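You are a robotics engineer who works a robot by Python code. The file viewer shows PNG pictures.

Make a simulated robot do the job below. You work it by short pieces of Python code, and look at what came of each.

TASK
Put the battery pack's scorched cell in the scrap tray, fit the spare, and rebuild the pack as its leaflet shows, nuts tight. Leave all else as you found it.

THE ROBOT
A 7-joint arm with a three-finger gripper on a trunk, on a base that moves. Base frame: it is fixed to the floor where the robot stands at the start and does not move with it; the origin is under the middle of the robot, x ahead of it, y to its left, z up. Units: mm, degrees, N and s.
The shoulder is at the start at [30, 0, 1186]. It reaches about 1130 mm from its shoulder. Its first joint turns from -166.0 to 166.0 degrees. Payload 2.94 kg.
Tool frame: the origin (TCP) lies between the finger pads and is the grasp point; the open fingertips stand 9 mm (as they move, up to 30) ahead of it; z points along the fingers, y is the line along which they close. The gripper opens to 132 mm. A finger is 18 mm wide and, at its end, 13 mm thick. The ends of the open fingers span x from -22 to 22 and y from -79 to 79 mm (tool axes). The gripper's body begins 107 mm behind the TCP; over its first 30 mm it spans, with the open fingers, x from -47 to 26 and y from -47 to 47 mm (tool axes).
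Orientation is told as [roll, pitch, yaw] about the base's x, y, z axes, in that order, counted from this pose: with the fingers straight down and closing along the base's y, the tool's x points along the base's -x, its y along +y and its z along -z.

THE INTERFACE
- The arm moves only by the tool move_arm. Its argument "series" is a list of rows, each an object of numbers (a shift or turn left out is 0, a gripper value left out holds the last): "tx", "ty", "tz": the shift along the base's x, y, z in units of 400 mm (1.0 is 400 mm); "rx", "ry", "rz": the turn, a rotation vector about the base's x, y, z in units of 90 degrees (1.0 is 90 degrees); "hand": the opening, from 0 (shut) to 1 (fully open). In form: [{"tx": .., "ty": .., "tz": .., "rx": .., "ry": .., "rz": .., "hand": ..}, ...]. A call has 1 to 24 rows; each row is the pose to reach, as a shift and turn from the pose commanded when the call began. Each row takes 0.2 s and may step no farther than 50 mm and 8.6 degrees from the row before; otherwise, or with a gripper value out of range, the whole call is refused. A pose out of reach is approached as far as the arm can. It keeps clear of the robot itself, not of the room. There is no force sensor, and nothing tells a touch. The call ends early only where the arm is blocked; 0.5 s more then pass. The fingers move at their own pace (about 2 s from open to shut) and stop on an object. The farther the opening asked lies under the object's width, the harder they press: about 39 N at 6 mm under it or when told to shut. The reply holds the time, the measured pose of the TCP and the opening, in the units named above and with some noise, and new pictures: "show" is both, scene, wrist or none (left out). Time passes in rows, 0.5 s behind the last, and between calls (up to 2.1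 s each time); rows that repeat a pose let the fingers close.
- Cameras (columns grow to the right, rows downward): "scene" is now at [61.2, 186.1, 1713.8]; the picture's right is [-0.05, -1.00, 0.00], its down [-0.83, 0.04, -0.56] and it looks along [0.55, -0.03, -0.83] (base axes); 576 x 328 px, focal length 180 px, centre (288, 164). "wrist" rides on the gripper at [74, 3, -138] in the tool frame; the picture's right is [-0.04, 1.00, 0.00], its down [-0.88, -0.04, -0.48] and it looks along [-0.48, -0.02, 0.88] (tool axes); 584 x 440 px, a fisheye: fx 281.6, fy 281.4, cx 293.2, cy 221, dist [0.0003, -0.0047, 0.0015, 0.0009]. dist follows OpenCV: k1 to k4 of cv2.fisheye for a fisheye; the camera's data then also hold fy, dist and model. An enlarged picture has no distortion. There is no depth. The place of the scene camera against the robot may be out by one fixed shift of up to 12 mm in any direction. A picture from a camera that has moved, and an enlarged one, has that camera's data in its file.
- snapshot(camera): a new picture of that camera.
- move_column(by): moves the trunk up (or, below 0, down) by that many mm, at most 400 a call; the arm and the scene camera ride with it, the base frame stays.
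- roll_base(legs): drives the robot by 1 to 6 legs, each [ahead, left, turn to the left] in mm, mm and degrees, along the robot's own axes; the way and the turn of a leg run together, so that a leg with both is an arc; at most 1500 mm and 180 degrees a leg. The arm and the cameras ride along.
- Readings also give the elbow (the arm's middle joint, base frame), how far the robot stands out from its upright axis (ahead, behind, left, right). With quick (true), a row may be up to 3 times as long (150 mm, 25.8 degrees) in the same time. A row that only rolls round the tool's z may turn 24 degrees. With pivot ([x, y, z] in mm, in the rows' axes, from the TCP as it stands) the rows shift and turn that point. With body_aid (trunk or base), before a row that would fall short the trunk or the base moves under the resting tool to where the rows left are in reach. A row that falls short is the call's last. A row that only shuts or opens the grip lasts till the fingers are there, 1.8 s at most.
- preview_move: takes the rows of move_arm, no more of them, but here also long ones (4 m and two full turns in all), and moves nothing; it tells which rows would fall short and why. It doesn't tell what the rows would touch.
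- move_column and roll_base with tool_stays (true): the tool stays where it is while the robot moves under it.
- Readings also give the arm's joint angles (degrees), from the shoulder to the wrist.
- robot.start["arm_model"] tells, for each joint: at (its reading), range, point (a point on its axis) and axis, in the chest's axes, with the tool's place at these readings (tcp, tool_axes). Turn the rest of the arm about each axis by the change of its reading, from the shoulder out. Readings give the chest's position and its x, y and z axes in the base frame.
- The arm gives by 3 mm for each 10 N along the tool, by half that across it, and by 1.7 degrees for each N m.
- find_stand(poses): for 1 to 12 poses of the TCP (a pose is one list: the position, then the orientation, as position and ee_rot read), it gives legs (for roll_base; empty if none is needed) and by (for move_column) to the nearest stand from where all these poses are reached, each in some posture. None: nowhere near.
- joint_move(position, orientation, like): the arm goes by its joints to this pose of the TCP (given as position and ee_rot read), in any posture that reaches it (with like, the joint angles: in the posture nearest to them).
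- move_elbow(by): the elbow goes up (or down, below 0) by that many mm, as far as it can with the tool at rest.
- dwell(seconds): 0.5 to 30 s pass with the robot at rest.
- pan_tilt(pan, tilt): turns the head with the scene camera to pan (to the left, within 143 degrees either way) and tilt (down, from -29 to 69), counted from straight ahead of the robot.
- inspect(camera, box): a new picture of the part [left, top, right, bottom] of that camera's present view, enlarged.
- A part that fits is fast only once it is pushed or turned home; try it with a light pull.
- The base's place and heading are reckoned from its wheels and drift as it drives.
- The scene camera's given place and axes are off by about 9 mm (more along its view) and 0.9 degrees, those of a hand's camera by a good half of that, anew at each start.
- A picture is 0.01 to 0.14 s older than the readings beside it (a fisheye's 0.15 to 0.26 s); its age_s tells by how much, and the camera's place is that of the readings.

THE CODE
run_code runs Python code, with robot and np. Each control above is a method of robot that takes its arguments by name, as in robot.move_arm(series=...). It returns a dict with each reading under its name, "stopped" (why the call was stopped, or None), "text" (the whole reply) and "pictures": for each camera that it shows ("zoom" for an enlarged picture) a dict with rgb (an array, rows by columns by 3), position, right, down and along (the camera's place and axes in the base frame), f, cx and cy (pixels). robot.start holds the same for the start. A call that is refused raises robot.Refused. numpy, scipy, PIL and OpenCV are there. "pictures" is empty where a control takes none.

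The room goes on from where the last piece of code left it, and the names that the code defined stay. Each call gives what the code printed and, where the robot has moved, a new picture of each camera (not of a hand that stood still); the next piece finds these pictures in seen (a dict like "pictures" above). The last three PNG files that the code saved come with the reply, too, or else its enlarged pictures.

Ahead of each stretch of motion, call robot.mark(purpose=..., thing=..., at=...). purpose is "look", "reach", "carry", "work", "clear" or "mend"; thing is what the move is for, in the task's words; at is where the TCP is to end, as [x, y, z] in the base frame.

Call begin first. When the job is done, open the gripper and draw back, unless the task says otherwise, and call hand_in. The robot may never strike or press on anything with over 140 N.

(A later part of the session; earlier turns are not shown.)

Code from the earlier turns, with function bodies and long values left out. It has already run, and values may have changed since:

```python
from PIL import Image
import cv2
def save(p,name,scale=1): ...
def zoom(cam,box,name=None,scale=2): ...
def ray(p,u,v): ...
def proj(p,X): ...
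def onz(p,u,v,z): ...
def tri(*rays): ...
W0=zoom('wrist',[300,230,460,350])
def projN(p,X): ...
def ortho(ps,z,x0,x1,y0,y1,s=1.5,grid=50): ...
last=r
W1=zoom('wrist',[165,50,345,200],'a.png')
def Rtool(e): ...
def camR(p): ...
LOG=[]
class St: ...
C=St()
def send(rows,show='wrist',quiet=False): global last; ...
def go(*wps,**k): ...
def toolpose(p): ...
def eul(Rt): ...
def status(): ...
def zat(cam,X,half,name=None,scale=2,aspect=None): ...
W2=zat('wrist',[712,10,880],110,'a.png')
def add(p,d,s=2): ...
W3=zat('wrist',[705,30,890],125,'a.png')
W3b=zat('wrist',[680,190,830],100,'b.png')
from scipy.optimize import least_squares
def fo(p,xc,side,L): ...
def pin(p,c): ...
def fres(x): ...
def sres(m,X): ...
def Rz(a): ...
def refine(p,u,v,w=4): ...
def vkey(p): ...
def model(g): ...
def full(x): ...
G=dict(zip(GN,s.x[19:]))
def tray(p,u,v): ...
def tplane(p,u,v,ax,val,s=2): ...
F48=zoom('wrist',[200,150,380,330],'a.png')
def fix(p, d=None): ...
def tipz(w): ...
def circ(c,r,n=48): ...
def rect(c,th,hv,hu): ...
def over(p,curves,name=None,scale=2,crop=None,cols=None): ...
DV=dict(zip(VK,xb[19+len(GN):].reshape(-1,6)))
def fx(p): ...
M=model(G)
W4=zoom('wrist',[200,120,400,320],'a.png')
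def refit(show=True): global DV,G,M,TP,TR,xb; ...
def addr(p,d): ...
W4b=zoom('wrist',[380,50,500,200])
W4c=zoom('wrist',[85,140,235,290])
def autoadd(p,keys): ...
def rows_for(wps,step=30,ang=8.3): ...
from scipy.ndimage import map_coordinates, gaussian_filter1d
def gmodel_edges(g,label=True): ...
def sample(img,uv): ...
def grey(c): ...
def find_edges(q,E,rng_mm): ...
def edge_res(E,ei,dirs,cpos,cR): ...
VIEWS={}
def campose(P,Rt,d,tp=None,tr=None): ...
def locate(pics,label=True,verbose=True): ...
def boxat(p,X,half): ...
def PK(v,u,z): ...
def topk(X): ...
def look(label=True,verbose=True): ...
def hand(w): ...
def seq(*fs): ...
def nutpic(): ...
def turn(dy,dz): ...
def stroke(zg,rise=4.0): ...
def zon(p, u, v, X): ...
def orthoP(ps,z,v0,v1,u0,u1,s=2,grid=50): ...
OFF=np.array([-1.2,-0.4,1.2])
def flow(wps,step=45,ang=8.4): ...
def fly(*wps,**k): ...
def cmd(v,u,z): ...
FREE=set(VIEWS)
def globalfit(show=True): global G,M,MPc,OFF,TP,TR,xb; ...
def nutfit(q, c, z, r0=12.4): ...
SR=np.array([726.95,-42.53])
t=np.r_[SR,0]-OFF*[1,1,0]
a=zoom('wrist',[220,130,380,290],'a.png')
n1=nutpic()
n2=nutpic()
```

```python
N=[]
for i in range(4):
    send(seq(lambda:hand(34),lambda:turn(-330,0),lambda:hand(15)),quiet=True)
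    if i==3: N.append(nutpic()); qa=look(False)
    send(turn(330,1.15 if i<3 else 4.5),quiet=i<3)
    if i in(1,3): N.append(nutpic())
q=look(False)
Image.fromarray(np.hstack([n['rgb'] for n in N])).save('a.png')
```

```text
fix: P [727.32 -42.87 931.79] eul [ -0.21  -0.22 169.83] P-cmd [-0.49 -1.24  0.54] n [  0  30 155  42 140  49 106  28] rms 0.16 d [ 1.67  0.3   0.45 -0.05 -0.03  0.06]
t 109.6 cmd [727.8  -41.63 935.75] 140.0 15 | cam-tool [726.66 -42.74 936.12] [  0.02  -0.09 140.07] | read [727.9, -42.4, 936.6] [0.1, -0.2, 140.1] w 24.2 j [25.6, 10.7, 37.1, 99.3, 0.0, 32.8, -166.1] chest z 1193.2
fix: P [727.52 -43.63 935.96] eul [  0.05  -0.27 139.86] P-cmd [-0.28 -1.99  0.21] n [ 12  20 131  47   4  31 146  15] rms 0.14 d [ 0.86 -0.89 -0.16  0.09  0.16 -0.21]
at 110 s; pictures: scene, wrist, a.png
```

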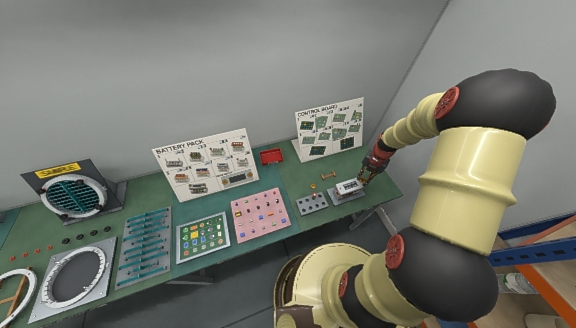

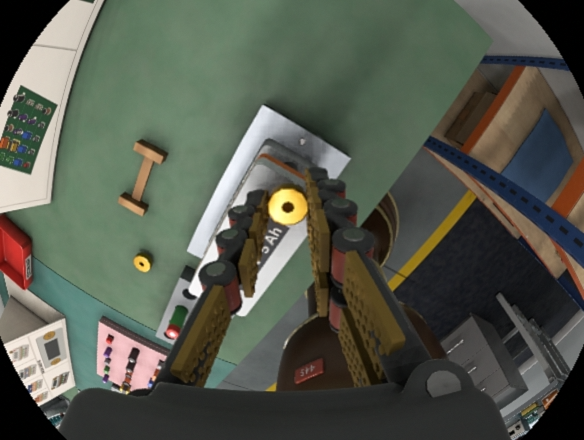

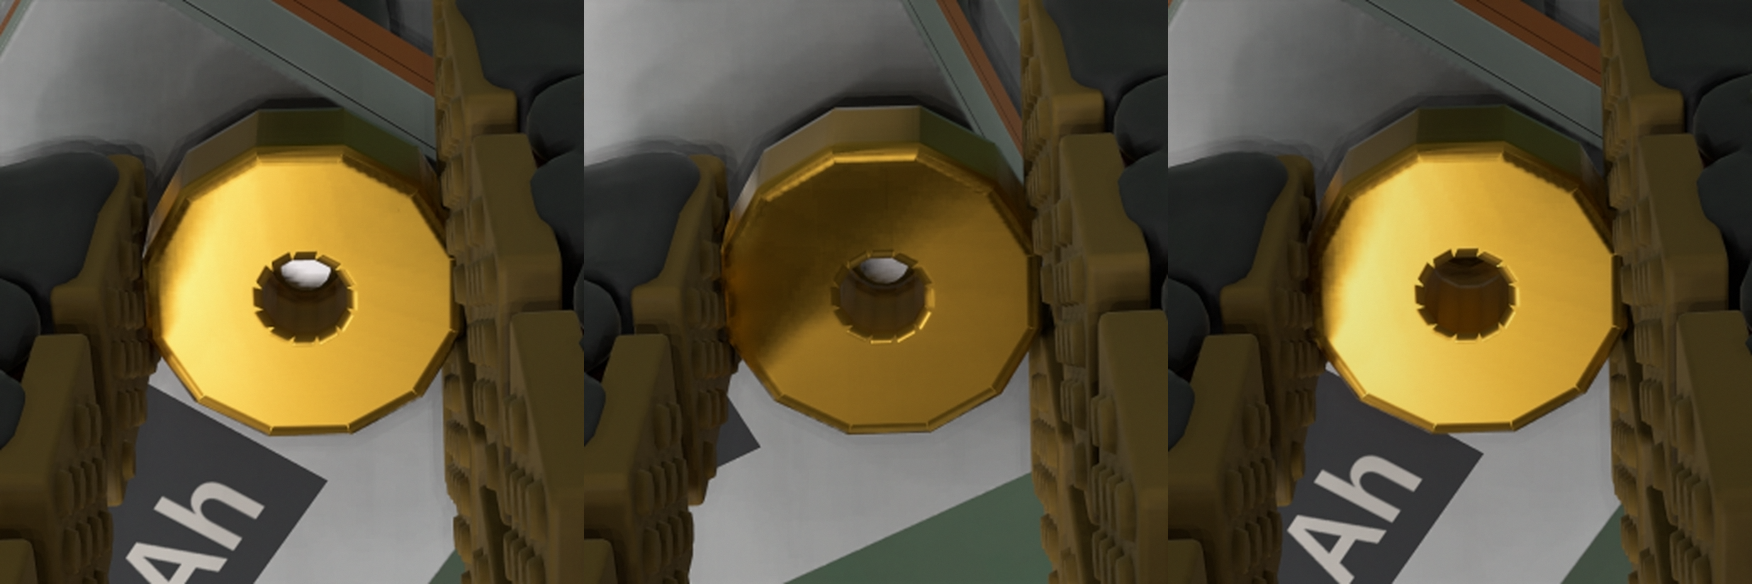

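```python
NUT2=(90,-62)
robot.mark(purpose='carry',thing='right nut of the battery pack',at=list(PK(*NUT2,834)))
fly((C.p+[0,0,20],None,None,11),(cmd(70,-62,948),118,None),(cmd(*NUT2,880),110,None),(cmd(*NUT2,842),110,None,22),(cmd(*NUT2,833.8),110,None,5))
q=look(False); n1=nutpic(); NUT2POSE=(C.p.copy(),C.yaw)
robot.mark(purpose='clear',thing='right nut of the battery pack',at=list(C.p+[0,0,40]))
send(hand(38),quiet=True); n2=nutpic()
YP=G['th']+90
robot.mark(purpose='reach',thing='cover of the battery pack',at=list(PK(0,0,905)))
fly((C.p+[0,0,45],None,None,25),(cmd(70,-45,945),YP,80),(cmd(0,0,955),YP,80))
FREE.add(vkey(last['pictures']['wrist']))
q=look(False)
Image.fromarray(np.hstack([n1['rgb'],n2['rgb']])).save('b.png')
WC=zat('wrist',PK(0,0,890),115,'a.png')
```

```text
t 112.5 cmd [815.21 -21.98 833.3 ] 110.0 15 | cam-tool [812.2  -21.99 832.78] [ -0.22   0.03 110.02] | read [813.8, -22.5, 833.2] [-0.2, 0.0, 110.1] w 24.2 j [20.0, 27.9, 37.7, 85.2, 0.3, 28.8, -130.7] chest z 1191.9
fix: P [815.46 -24.71 833.25] eul [ -0.16  -0.02 110.01] P-cmd [ 0.26 -2.73 -0.05] n [19  7 32 47  0  0  5 11] rms 0.14 d [ 3.26 -2.72  0.48  0.02  0.08 -0.01]
t 115.4 cmd [711.91  13.72 954.5 ] 105.5 80 | cam-tool [709.18  13.6  954.34] [  0.1    0.12 105.4 ] | read [711.2, 13.5, 954.1] [0.0, 0.1, 105.3] w 79.8 j [20.2, 4.7, 37.9, 105.1, -0.2, 32.1, -125.8] chest z 1191.6
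fix: P [710.19  12.01 955.28] eul [ -0.09   0.19 105.34] P-cmd [-1.72 -1.71  0.78] n [119  12 122  47 105  41 100  82] rms 0.08 d [ 1.01 -1.59  0.94 -0.02 -0.21 -0.06]
at 115 s; pictures: scene, wrist, b.png, a.png
```

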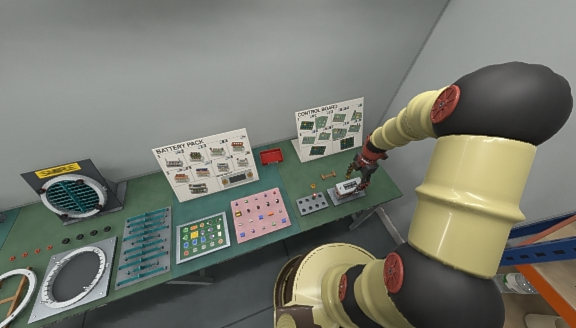

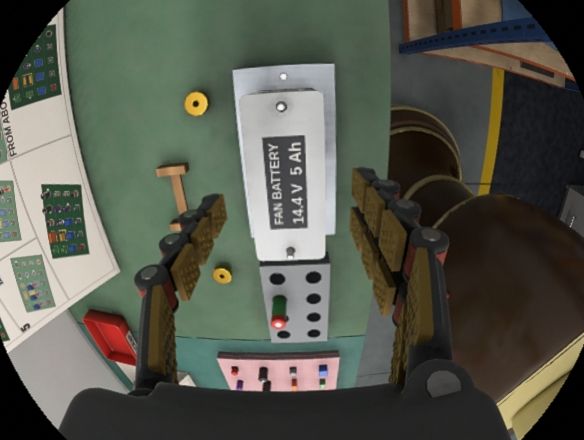

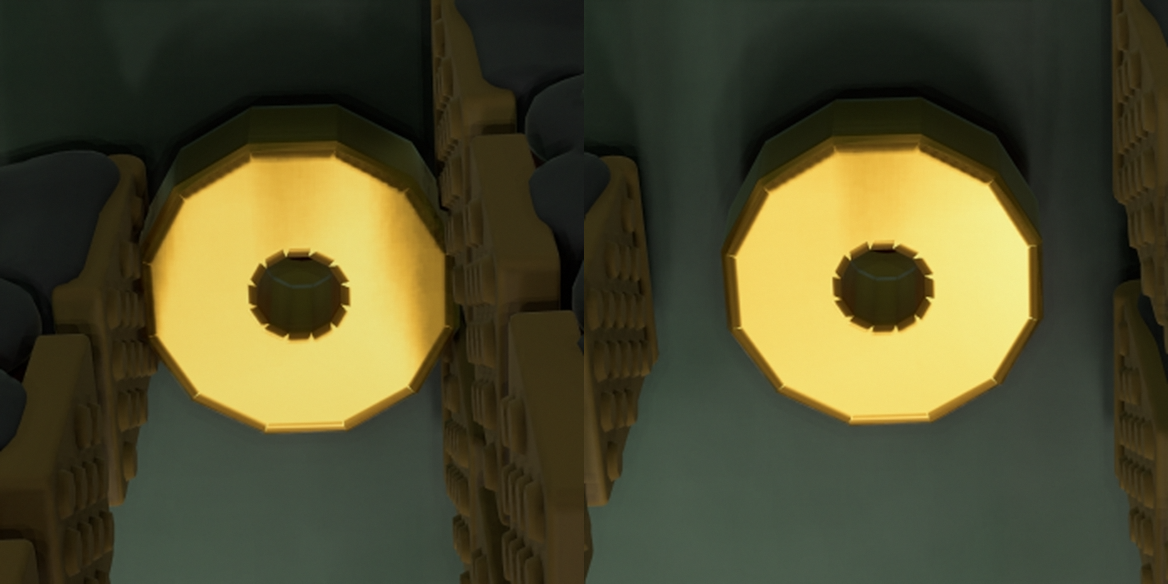

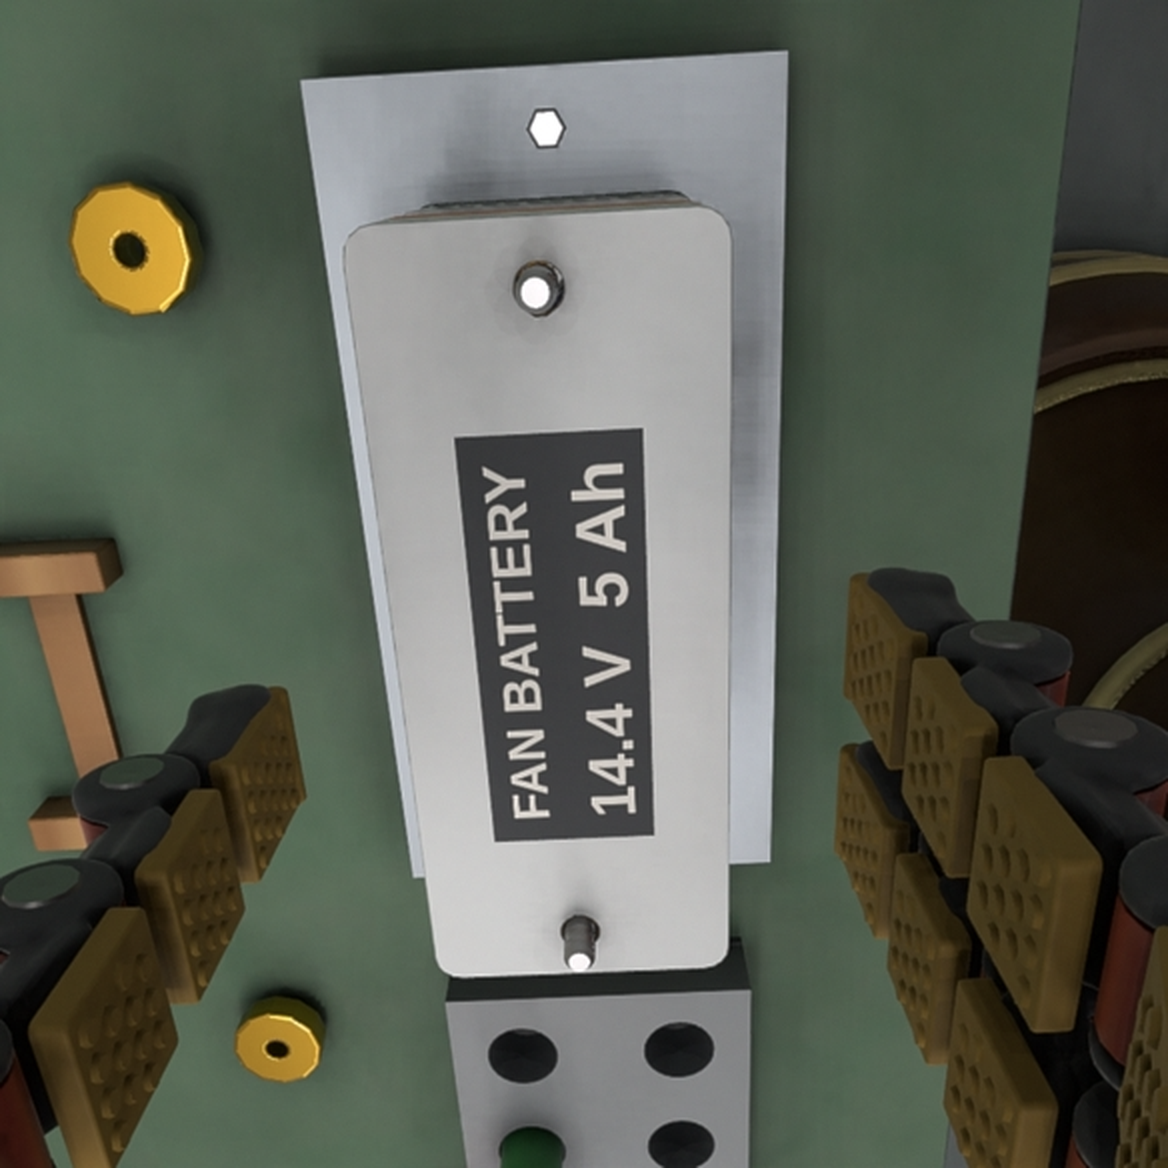

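```python
RD={vkey(p):r for r,p,_,_ in LOG}
for k in list(VIEWS):
    if abs(DV[k][5])>0.4: del VIEWS[k]
globalfit()
BZ=np.mean([zon(fx(W4c),504,91,M['rbr'])[0],zon(fx(W3b),897/2,498/2,M['rbr'])[0],zon(fx(W4),78/2,168/2,M['rbr'])[0]]); print(BZ,M['nutL'],M['nutR'])
q=fx(WC)
for uv in ((344,260),(731,260),(432,930),(729,930),(530,208),(580,975)): print(topk(onz(q,uv[0]/2,uv[1]/2,G['lz'])))
def side(q,v,u0,u1,z0,z1,s=7,axis='v'):
    zs=np.arange(z1,z0,-1/s); us=np.arange(u1,u0,-1/s); Z,U=np.meshgrid(zs,us,indexing='ij')
    X=np.stack([np.full(Z.shape,v),U,Z] if axis=='v' else [U,np.full(Z.shape,v),Z],-1)@Rz(G['th']).T+[G['cx'],G['cy'],0]
    uv=projN(q,X).astype(np.float32); out=cv2.remap(np.ascontiguousarray(q['rgb']),uv[...,0]-.5,uv[...,1]-.5,cv2.INTER_CUBIC)
    for z in np.arange(np.ceil(z0/5)*5,z1,5):
        r=int(round((z1-z)*s)); cv2.line(out,(0,r),(25,r),(255,255,0),1); cv2.line(out,(out.shape[1]//2,r),(out.shape[1]//2+10,r),(255,255,0),1); cv2.putText(out,str(int(z)),(28,r+4),0,0.45,(255,255,255),1)
    for u in np.arange(np.ceil(u0/10)*10,u1,10):
        c=int(round((u1-u)*s)); cv2.line(out,(c,0),(c,15),(255,255,0),1); cv2.putText(out,str(int(u)),(c-10,28),0,0.4,(255,255,255),1)
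    return out
Image.fromarray(side(fx(W0),-28,-80,80,795,910)).save('a.png')
```

```text
[  73.49    6.72 -133.42] [ 0.18 -0.07  0.25] [0.23 0.17 0.73] [  9.   -16.62 -22.53 -42.02 -48.55 -68.26   8.62   8.47   8.39   1.06
   1.95   2.48  13.04] OFF [-0.7   0.13  0.49]
{'cx': (711.63, 0.23), 'cy': (14.22, 0.22), 'th': (15.56, 0.07), 'pL': (91.99, 0.15), 'pW': (47.9, 0.08), 'pz': (814.09, 0.79), 'lL': (36.94, 0.07), 'lW': (14.94, 0.03), 'lz': (893.76, 0.76), 's': (58.11, 0.14), 'nz': (907.53, 0.77), 'lx': (0.01, 0.06), 'ly': (-0.0, 0.05), 'nx': (-0.08, 0.11), 'ny': (-0.02, 0.1), 'rx': (657.88, 0.31), 'ry': (207.24, 0.37), 'rth': (15.55, 0.07), 'rL': (74.05, 0.13), 'rW': (41.97, 0.07), 'rz': (823.97, 0.78), 'bu': (81.28, 0.23), 'bz': (814.22, 1.61), 'sx': (683.87, 0.33), 'sy': (196.06, 0.43), 'sz': (866.43, 1.02)}
(array([ 733.5,   60.3, 1025.2]), -0.3) [ 0.24  0.32 -0.45] [-0.15  0.35 -0.24 -0.1   0.07 -0.05]
(array([ 712.,   62., 1000.]), -90) [-0.77 -0.46  0.54] [-0.54  1.57 -1.07  0.07  0.23 -0.06]
(array([695.,  66., 965.]), -178) [ 0.06 -0.08  0.4 ] [ 0.82  0.96 -0.14 -0.02  0.17  0.16]
(array([697. ,  70.6, 930. ]), -182) [-1.1   0.34  0.41] [ 0.46  1.3  -0.18  0.14  0.02  0.02]
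(array([697.4,  69.9, 932.4]), np.float64(-181.00000000000006)) [-0.61  1.02  0.9 ] [ 1.61  1.95 -0.72  0.05  0.04  0.01]
(array([697.4,  69.9, 936.9]), np.float64(149.0)) [-0.65  0.54  0.78] [ 1.28  0.29  0.42 -0.08 -0.07 -0.15]
(array([764.15, 184.23, 842.8 ]), 89.0) [-1.24  0.36  0.35] [-0.08 -0.59  0.8   0.1   0.12  0.05]
(array([764.15, 184.23, 833.15]), 89.0) [-0.05 -0.01  2.17] [ 0.98 -1.84  1.37 -0.06  0.16  0.07]
(array([727.5 , -42.43, 927.  ]), -178.0) [-0.75 -0.18  0.66] [-0.17  1.87 -0.61 -0.05  0.12 -0.  ]
(array([727.8 , -41.63, 931.25]), np.float64(-190.0)) [-0.62 -0.25  0.58] [ 1.54  1.29  0.48 -0.04 -0.04  0.08]
(array([727.8 , -41.63, 935.75]), np.float64(140.00000000000006)) [-0.24 -0.83  0.18] [ 0.9   0.28 -0.19  0.09  0.15 -0.18]
(array([815.21, -21.98, 833.3 ]), 110.0) [ 0.01 -1.48  0.36] [ 3.02 -1.46  0.88  0.01  0.02  0.01]
(array([711.91,  13.72, 954.5 ]), 105.49954700177825) [-1.34 -0.64  0.65] [ 1.39 -0.53  0.81 -0.04 -0.17 -0.03]
799.2128498572932 [695.98  70.16 907.53] [727.15 -41.8  907.53]
[ 28.83 -63.6  893.76]
[-28.61 -60.65 893.76]
[ 29.31  55.97 893.76]
[-28.66  58.94 893.76]
[  0.7  -69.08 893.76]
[  1.02  68.21 893.76]
at 115 s; pictures: a.png
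```

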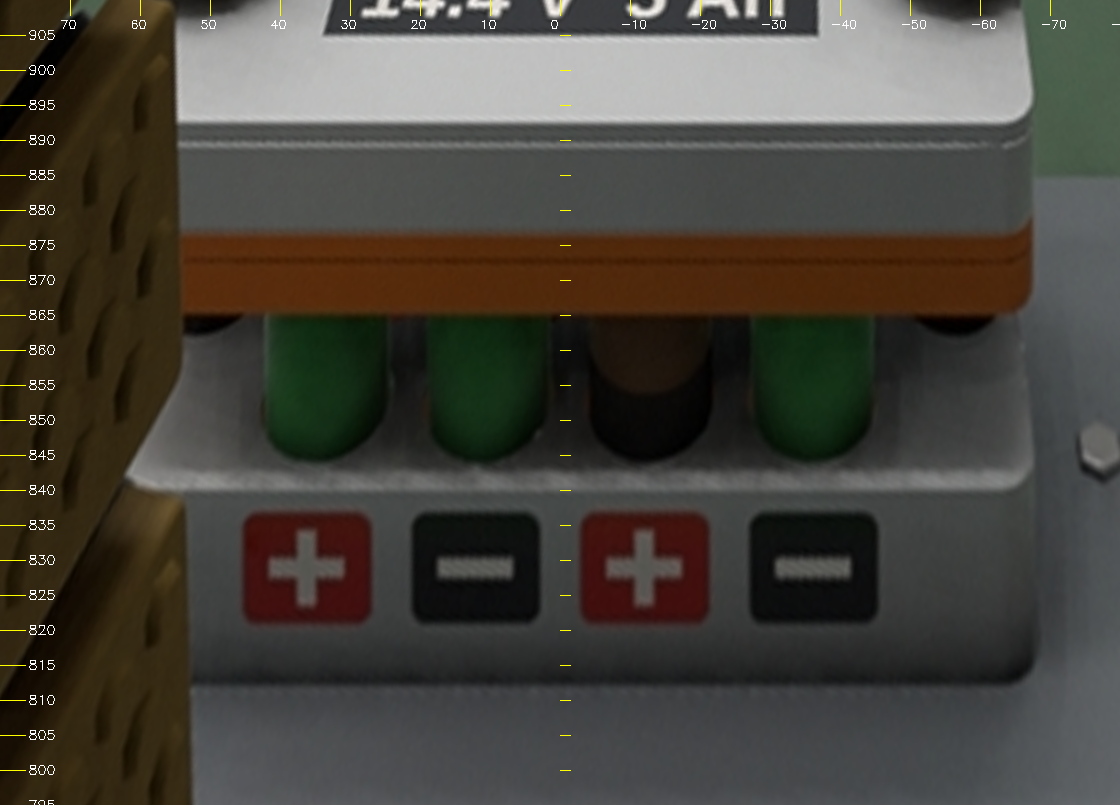

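```python
SL=M['nutL'][:2].copy(); SR=M['nutR'][:2].copy(); YP=G['th']+90
OFF=np.array([-1.1,-0.5,0.6])
fly((cmd(0.2,0,910.8),YP,72,18)); send(hand(48))
q=look(False); COVER_GRIP=(C.p.copy(),q['P'].copy()); print(topk(q['P'])); CG=zat('wrist',PK(0,0,890),135,'a.png')
robot.mark(purpose='carry',thing='cover of the battery pack',at=list(PK(-42,-190,832)))
fly((C.p+[0,0,14],None,None,7),(C.p+[0,0,42],None,None,16))
q=look(False); CG2=zat('wrist',PK(0,0,920),135,'b.png'); zat('scene',PK(0,0,900),25,'c.png')
```

```text
t 116.7 cmd [712.93  14.77 910.2 ] 105.56 72 | cam-tool [709.77  13.93 911.8 ] [  0.26  -0.   105.3 ] | read [711.8, 13.8, 911.4] [0.3, 0.1, 105.4] w 71.7 j [20.0, 8.6, 40.4, 103.4, -0.2, 27.5, -125.6] chest z 1191.6
t 117.9 cmd [712.93  14.77 910.2 ] 105.56 48 | cam-tool [709.7   13.77 912.04] [  0.32  -0.04 105.31] | read [711.7, 13.6, 911.6] [0.4, 0.0, 105.4] w 57.6 j [20.0, 8.7, 40.3, 103.4, -0.3, 27.6, -125.5] chest z 1191.6
fix: P [711.81  14.1  911.58] eul [  0.23   0.01 105.39] P-cmd [-1.12 -0.68  1.38] n [ 49   7  91  46 105  40  91   3] rms 0.19 d [ 2.11  0.33 -0.46 -0.02 -0.1   0.08]
[  0.13  -0.17 911.58]
t 119.3 cmd [712.93  14.77 952.2 ] 105.56 48 | cam-tool [711.97  15.27 953.21] [  0.24   0.06 105.36] | read [712.2, 15.2, 953.1] [0.4, 0.0, 105.4] w 57.6 j [19.9, 5.1, 37.9, 104.7, -0.2, 32.3, -125.5] chest z 1191.6
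fix: P [712.51  15.41 952.33] eul [  0.18   0.07 105.41] P-cmd [-0.41  0.64  0.13] n [69  0 13 46 64 40 60] rms 0.12 d [ 0.54  0.14 -0.88  0.01 -0.06  0.05]
at 119 s; pictures: scene, wrist, a.png, b.png, c.png
```

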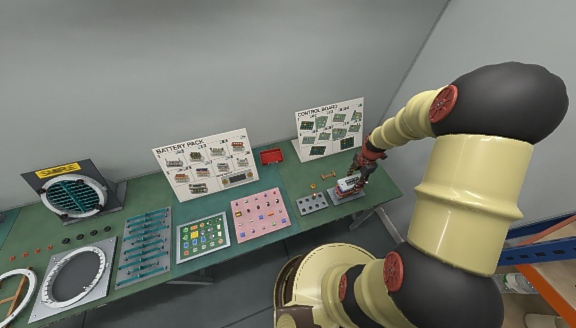

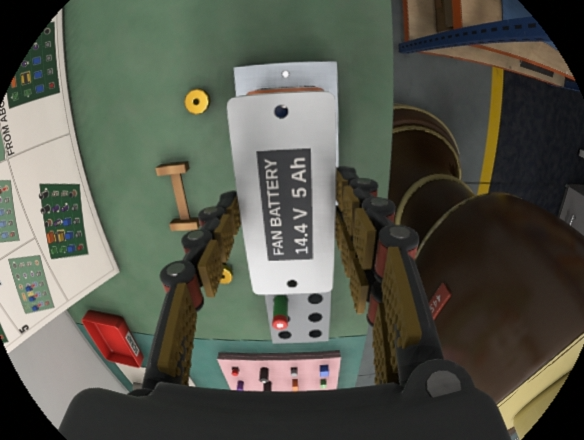

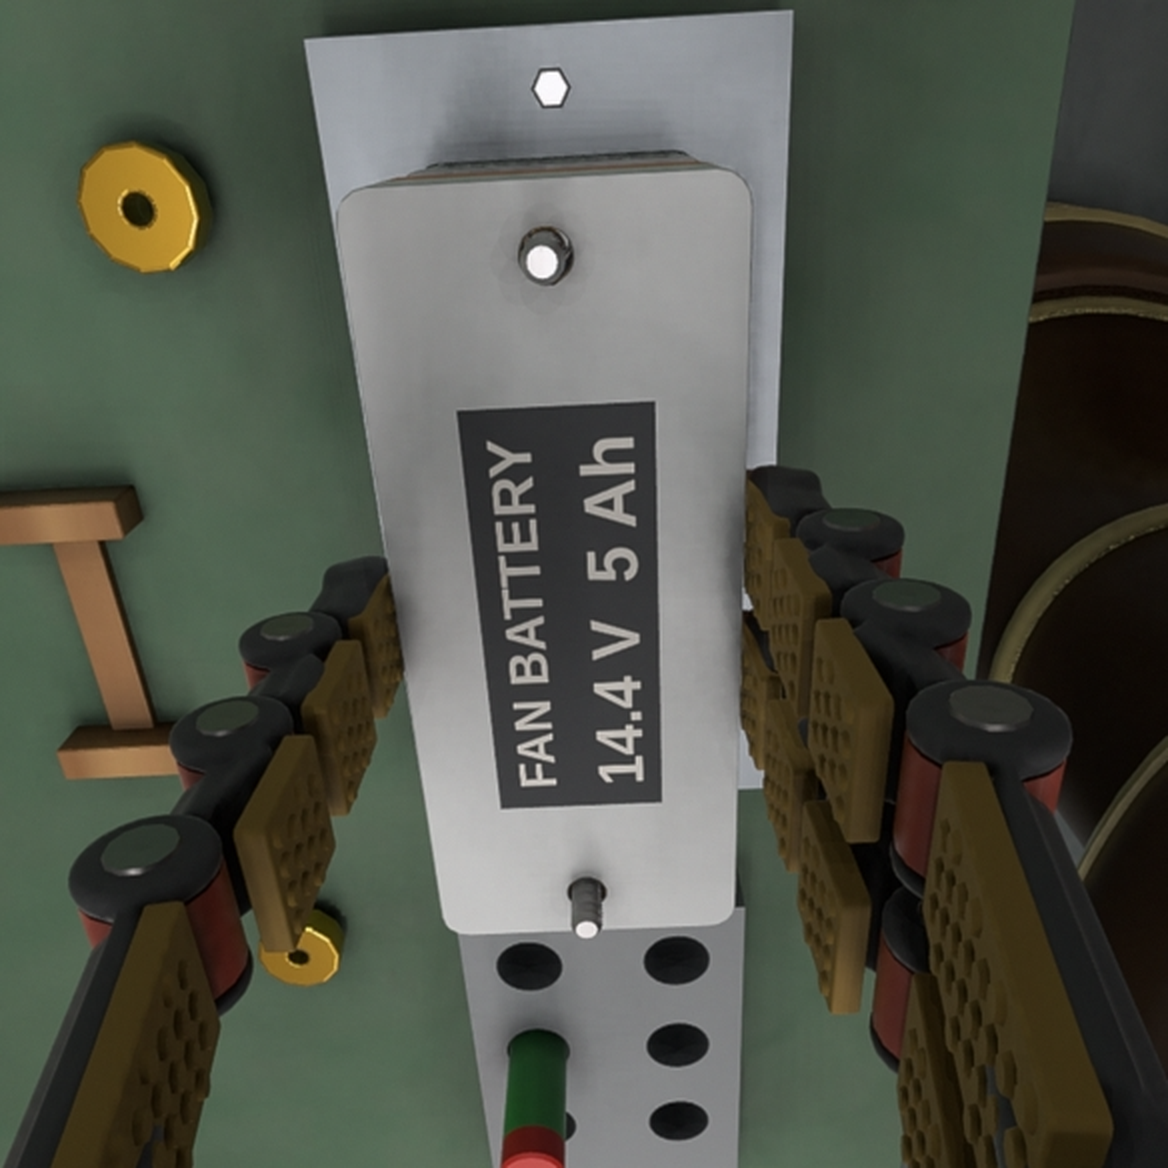

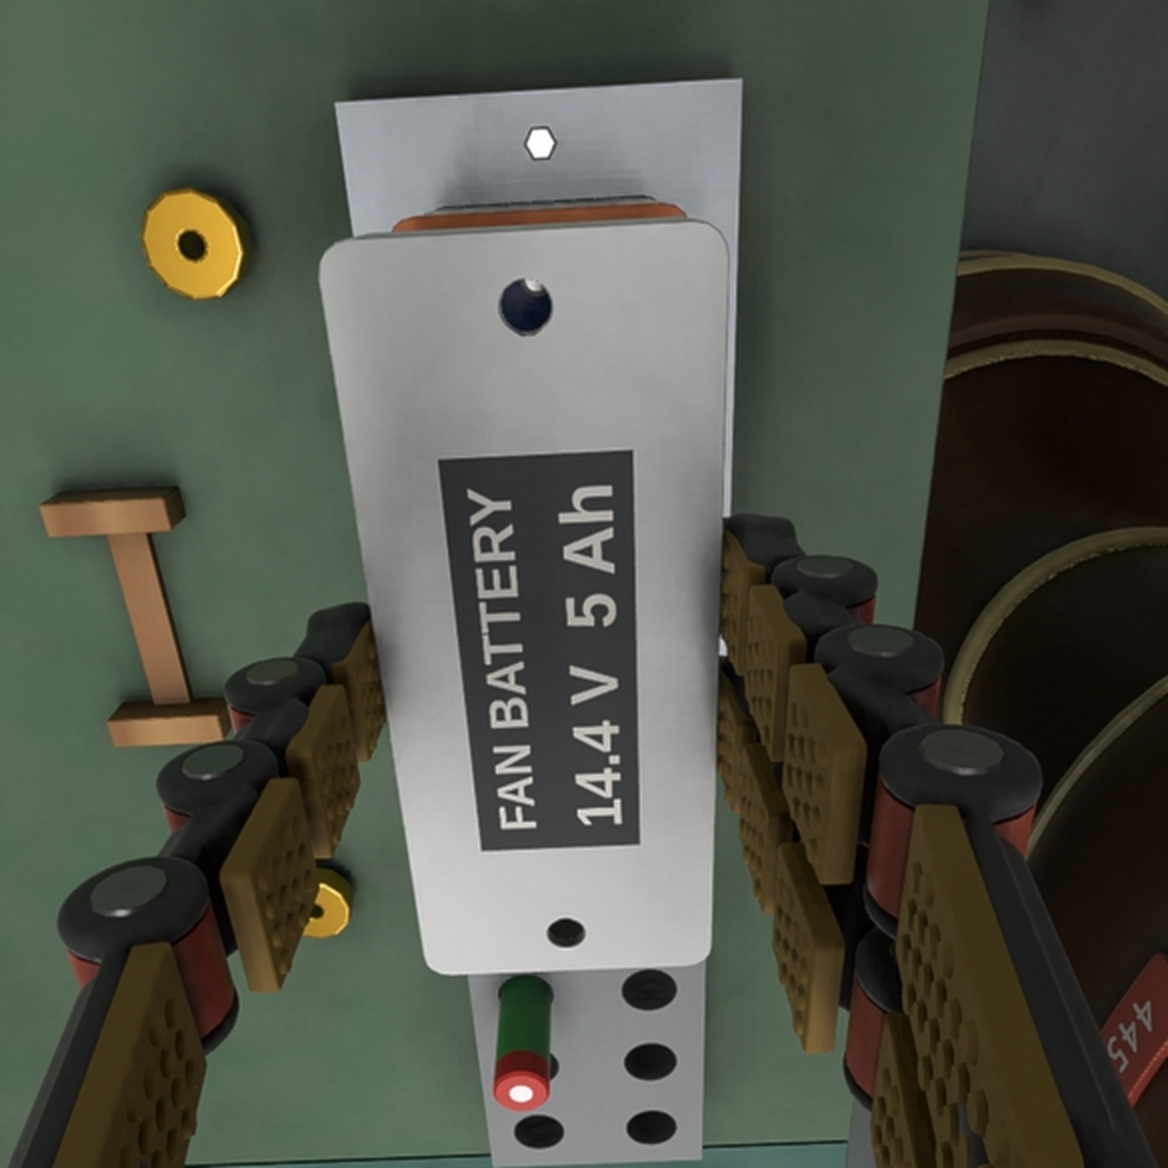

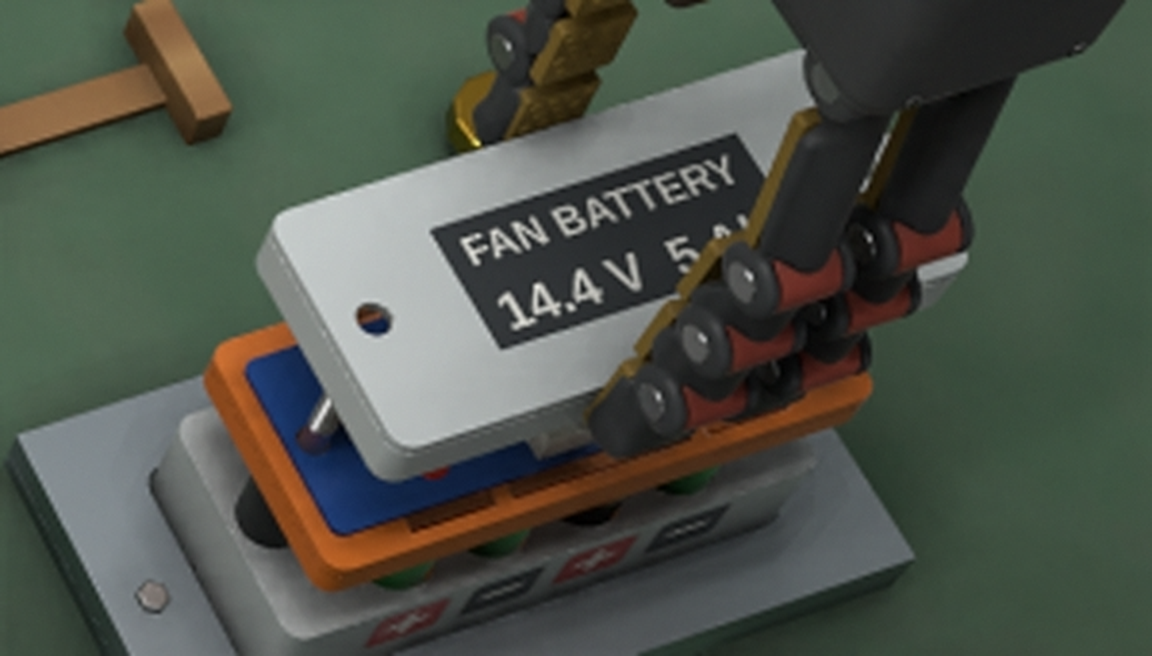

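```python
COV=(-42,-190)
fly((cmd(-35,-165,950),None,None),(cmd(*COV,915),None,None),(cmd(*COV,845),None,None,35),(cmd(*COV,832.8),None,None,6))
q=look(False); COV_POSE=(C.p.copy(),q['P'].copy()); print(topk(q['P']))
robot.mark(purpose='clear',thing='cover of the battery pack',at=list(C.p+[0,0,40]))
send(hand(72),quiet=True); CV=zat('wrist',PK(*COV,815),135,'b.png')
robot.mark(purpose='reach',thing='board of the battery pack',at=list(PK(0,0,905)))
fly((C.p+[0,0,50],None,None,25),(cmd(-30,-150,950),None,60),(cmd(0,0,955),None,None))
q=look(False); WB=zat('wrist',PK(0,0,880),115,'a.png'); SB=zat('scene',PK(0,0,880),25,'c.png')
```

```text
t 122.3 cmd [ 723.23 -179.58  832.2 ] 105.56 48 | cam-tool [ 722.62 -179.03  832.91] [ -0.08  -0.08 105.44] | read [723.3, -179.6, 833.2] [0.0, 0.0, 105.4] w 57.6 j [38.3, 27.8, 37.9, 85.1, 0.2, 28.9, -144.2] chest z 1191.0
fix: P [ 722.06 -180.67  832.14] eul [ -0.06  -0.03 105.4 ] P-cmd [-1.17 -1.09 -0.06] n [62  0 49 43] rms 0.07 d [-0.55 -1.64 -0.76 -0.05  0.01 -0.05]
[ -42.22 -190.54  832.14]
t 125.4 cmd [712.73  14.72 954.4 ] 105.56 60 | cam-tool [712.23  15.39 955.5 ] [  0.03   0.07 105.32] | read [713.9, 14.6, 954.5] [0.0, 0.1, 105.3] w 60.2 j [20.0, 4.8, 38.1, 104.7, -0.1, 32.2, -125.6] chest z 1191.7
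fix: P [712.77  14.87 954.69] eul [ -0.01   0.24 105.36] P-cmd [0.04 0.15 0.29] n [ 72  12 120  46 104  40 102  80] rms 0.08 d [ 0.55 -0.52 -0.81 -0.15 -0.08  0.04]
at 125 s; pictures: scene, wrist, b.png, a.png, c.png
```

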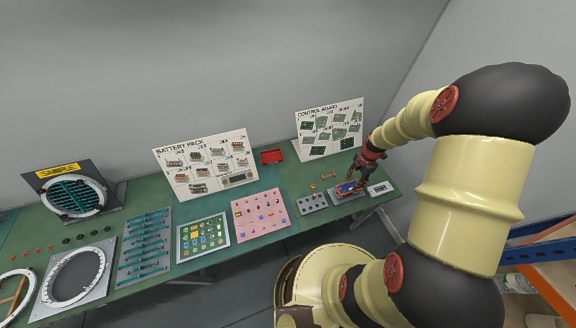

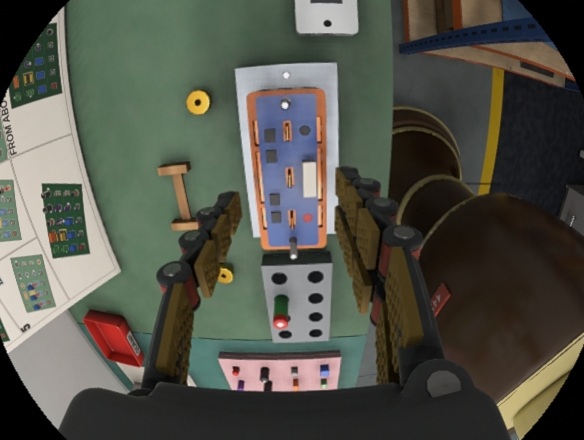

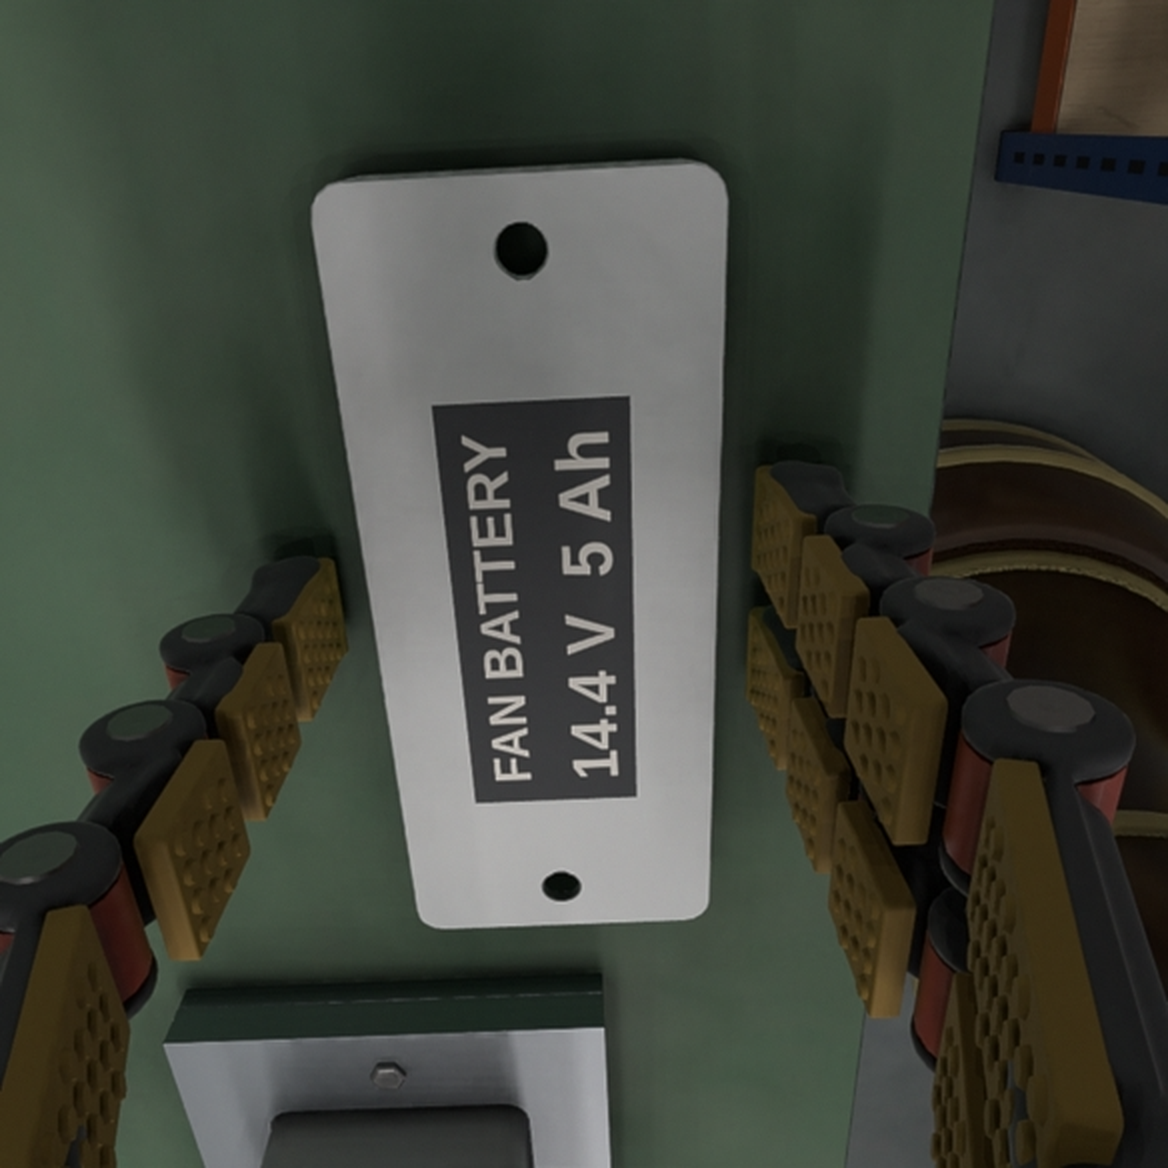

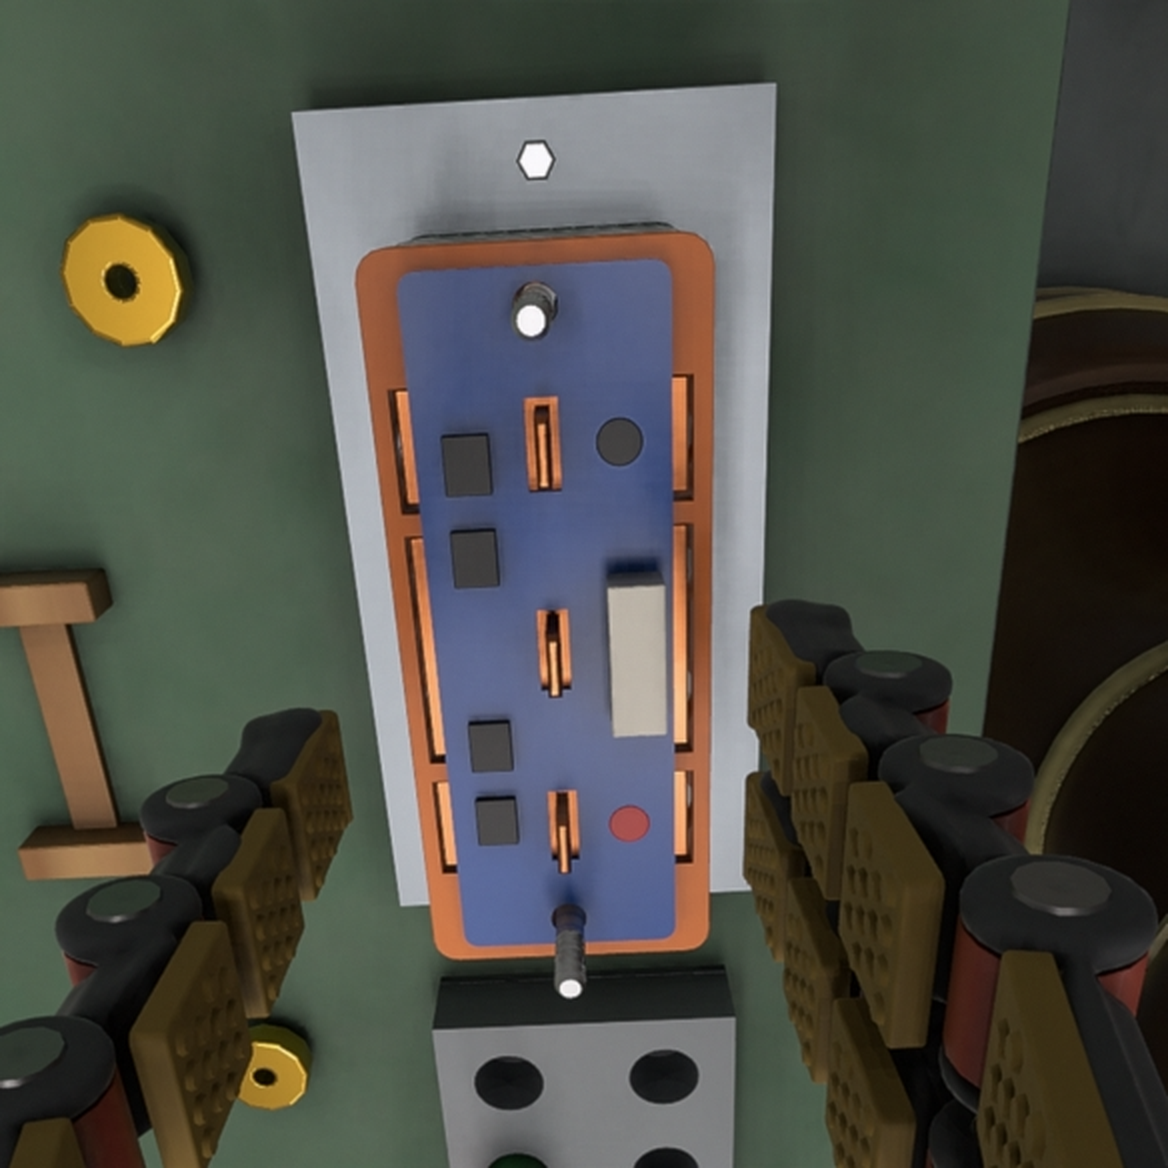

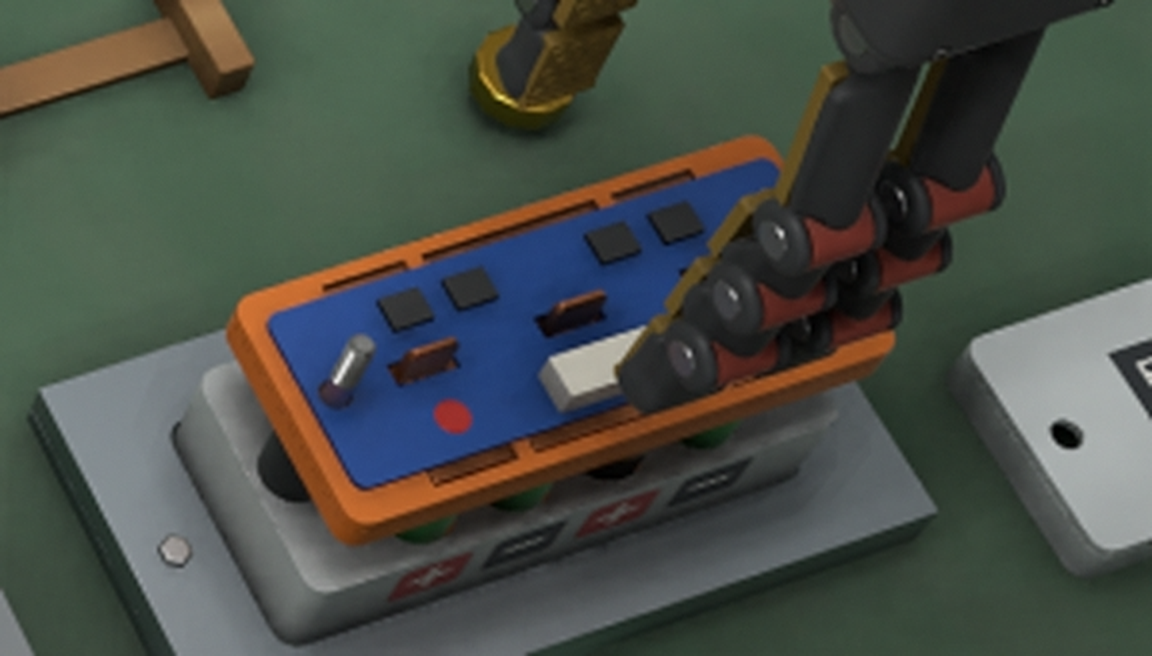

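```python
B1=zat('wrist',PK(0,-50,880),48,'a.png'); B2=zat('wrist',PK(0,25,880),48,'b.png')
zat('scene',PK(-10,30,880),12,'c.png')
```

```text
at 125 s; pictures: a.png, b.png, c.png
```

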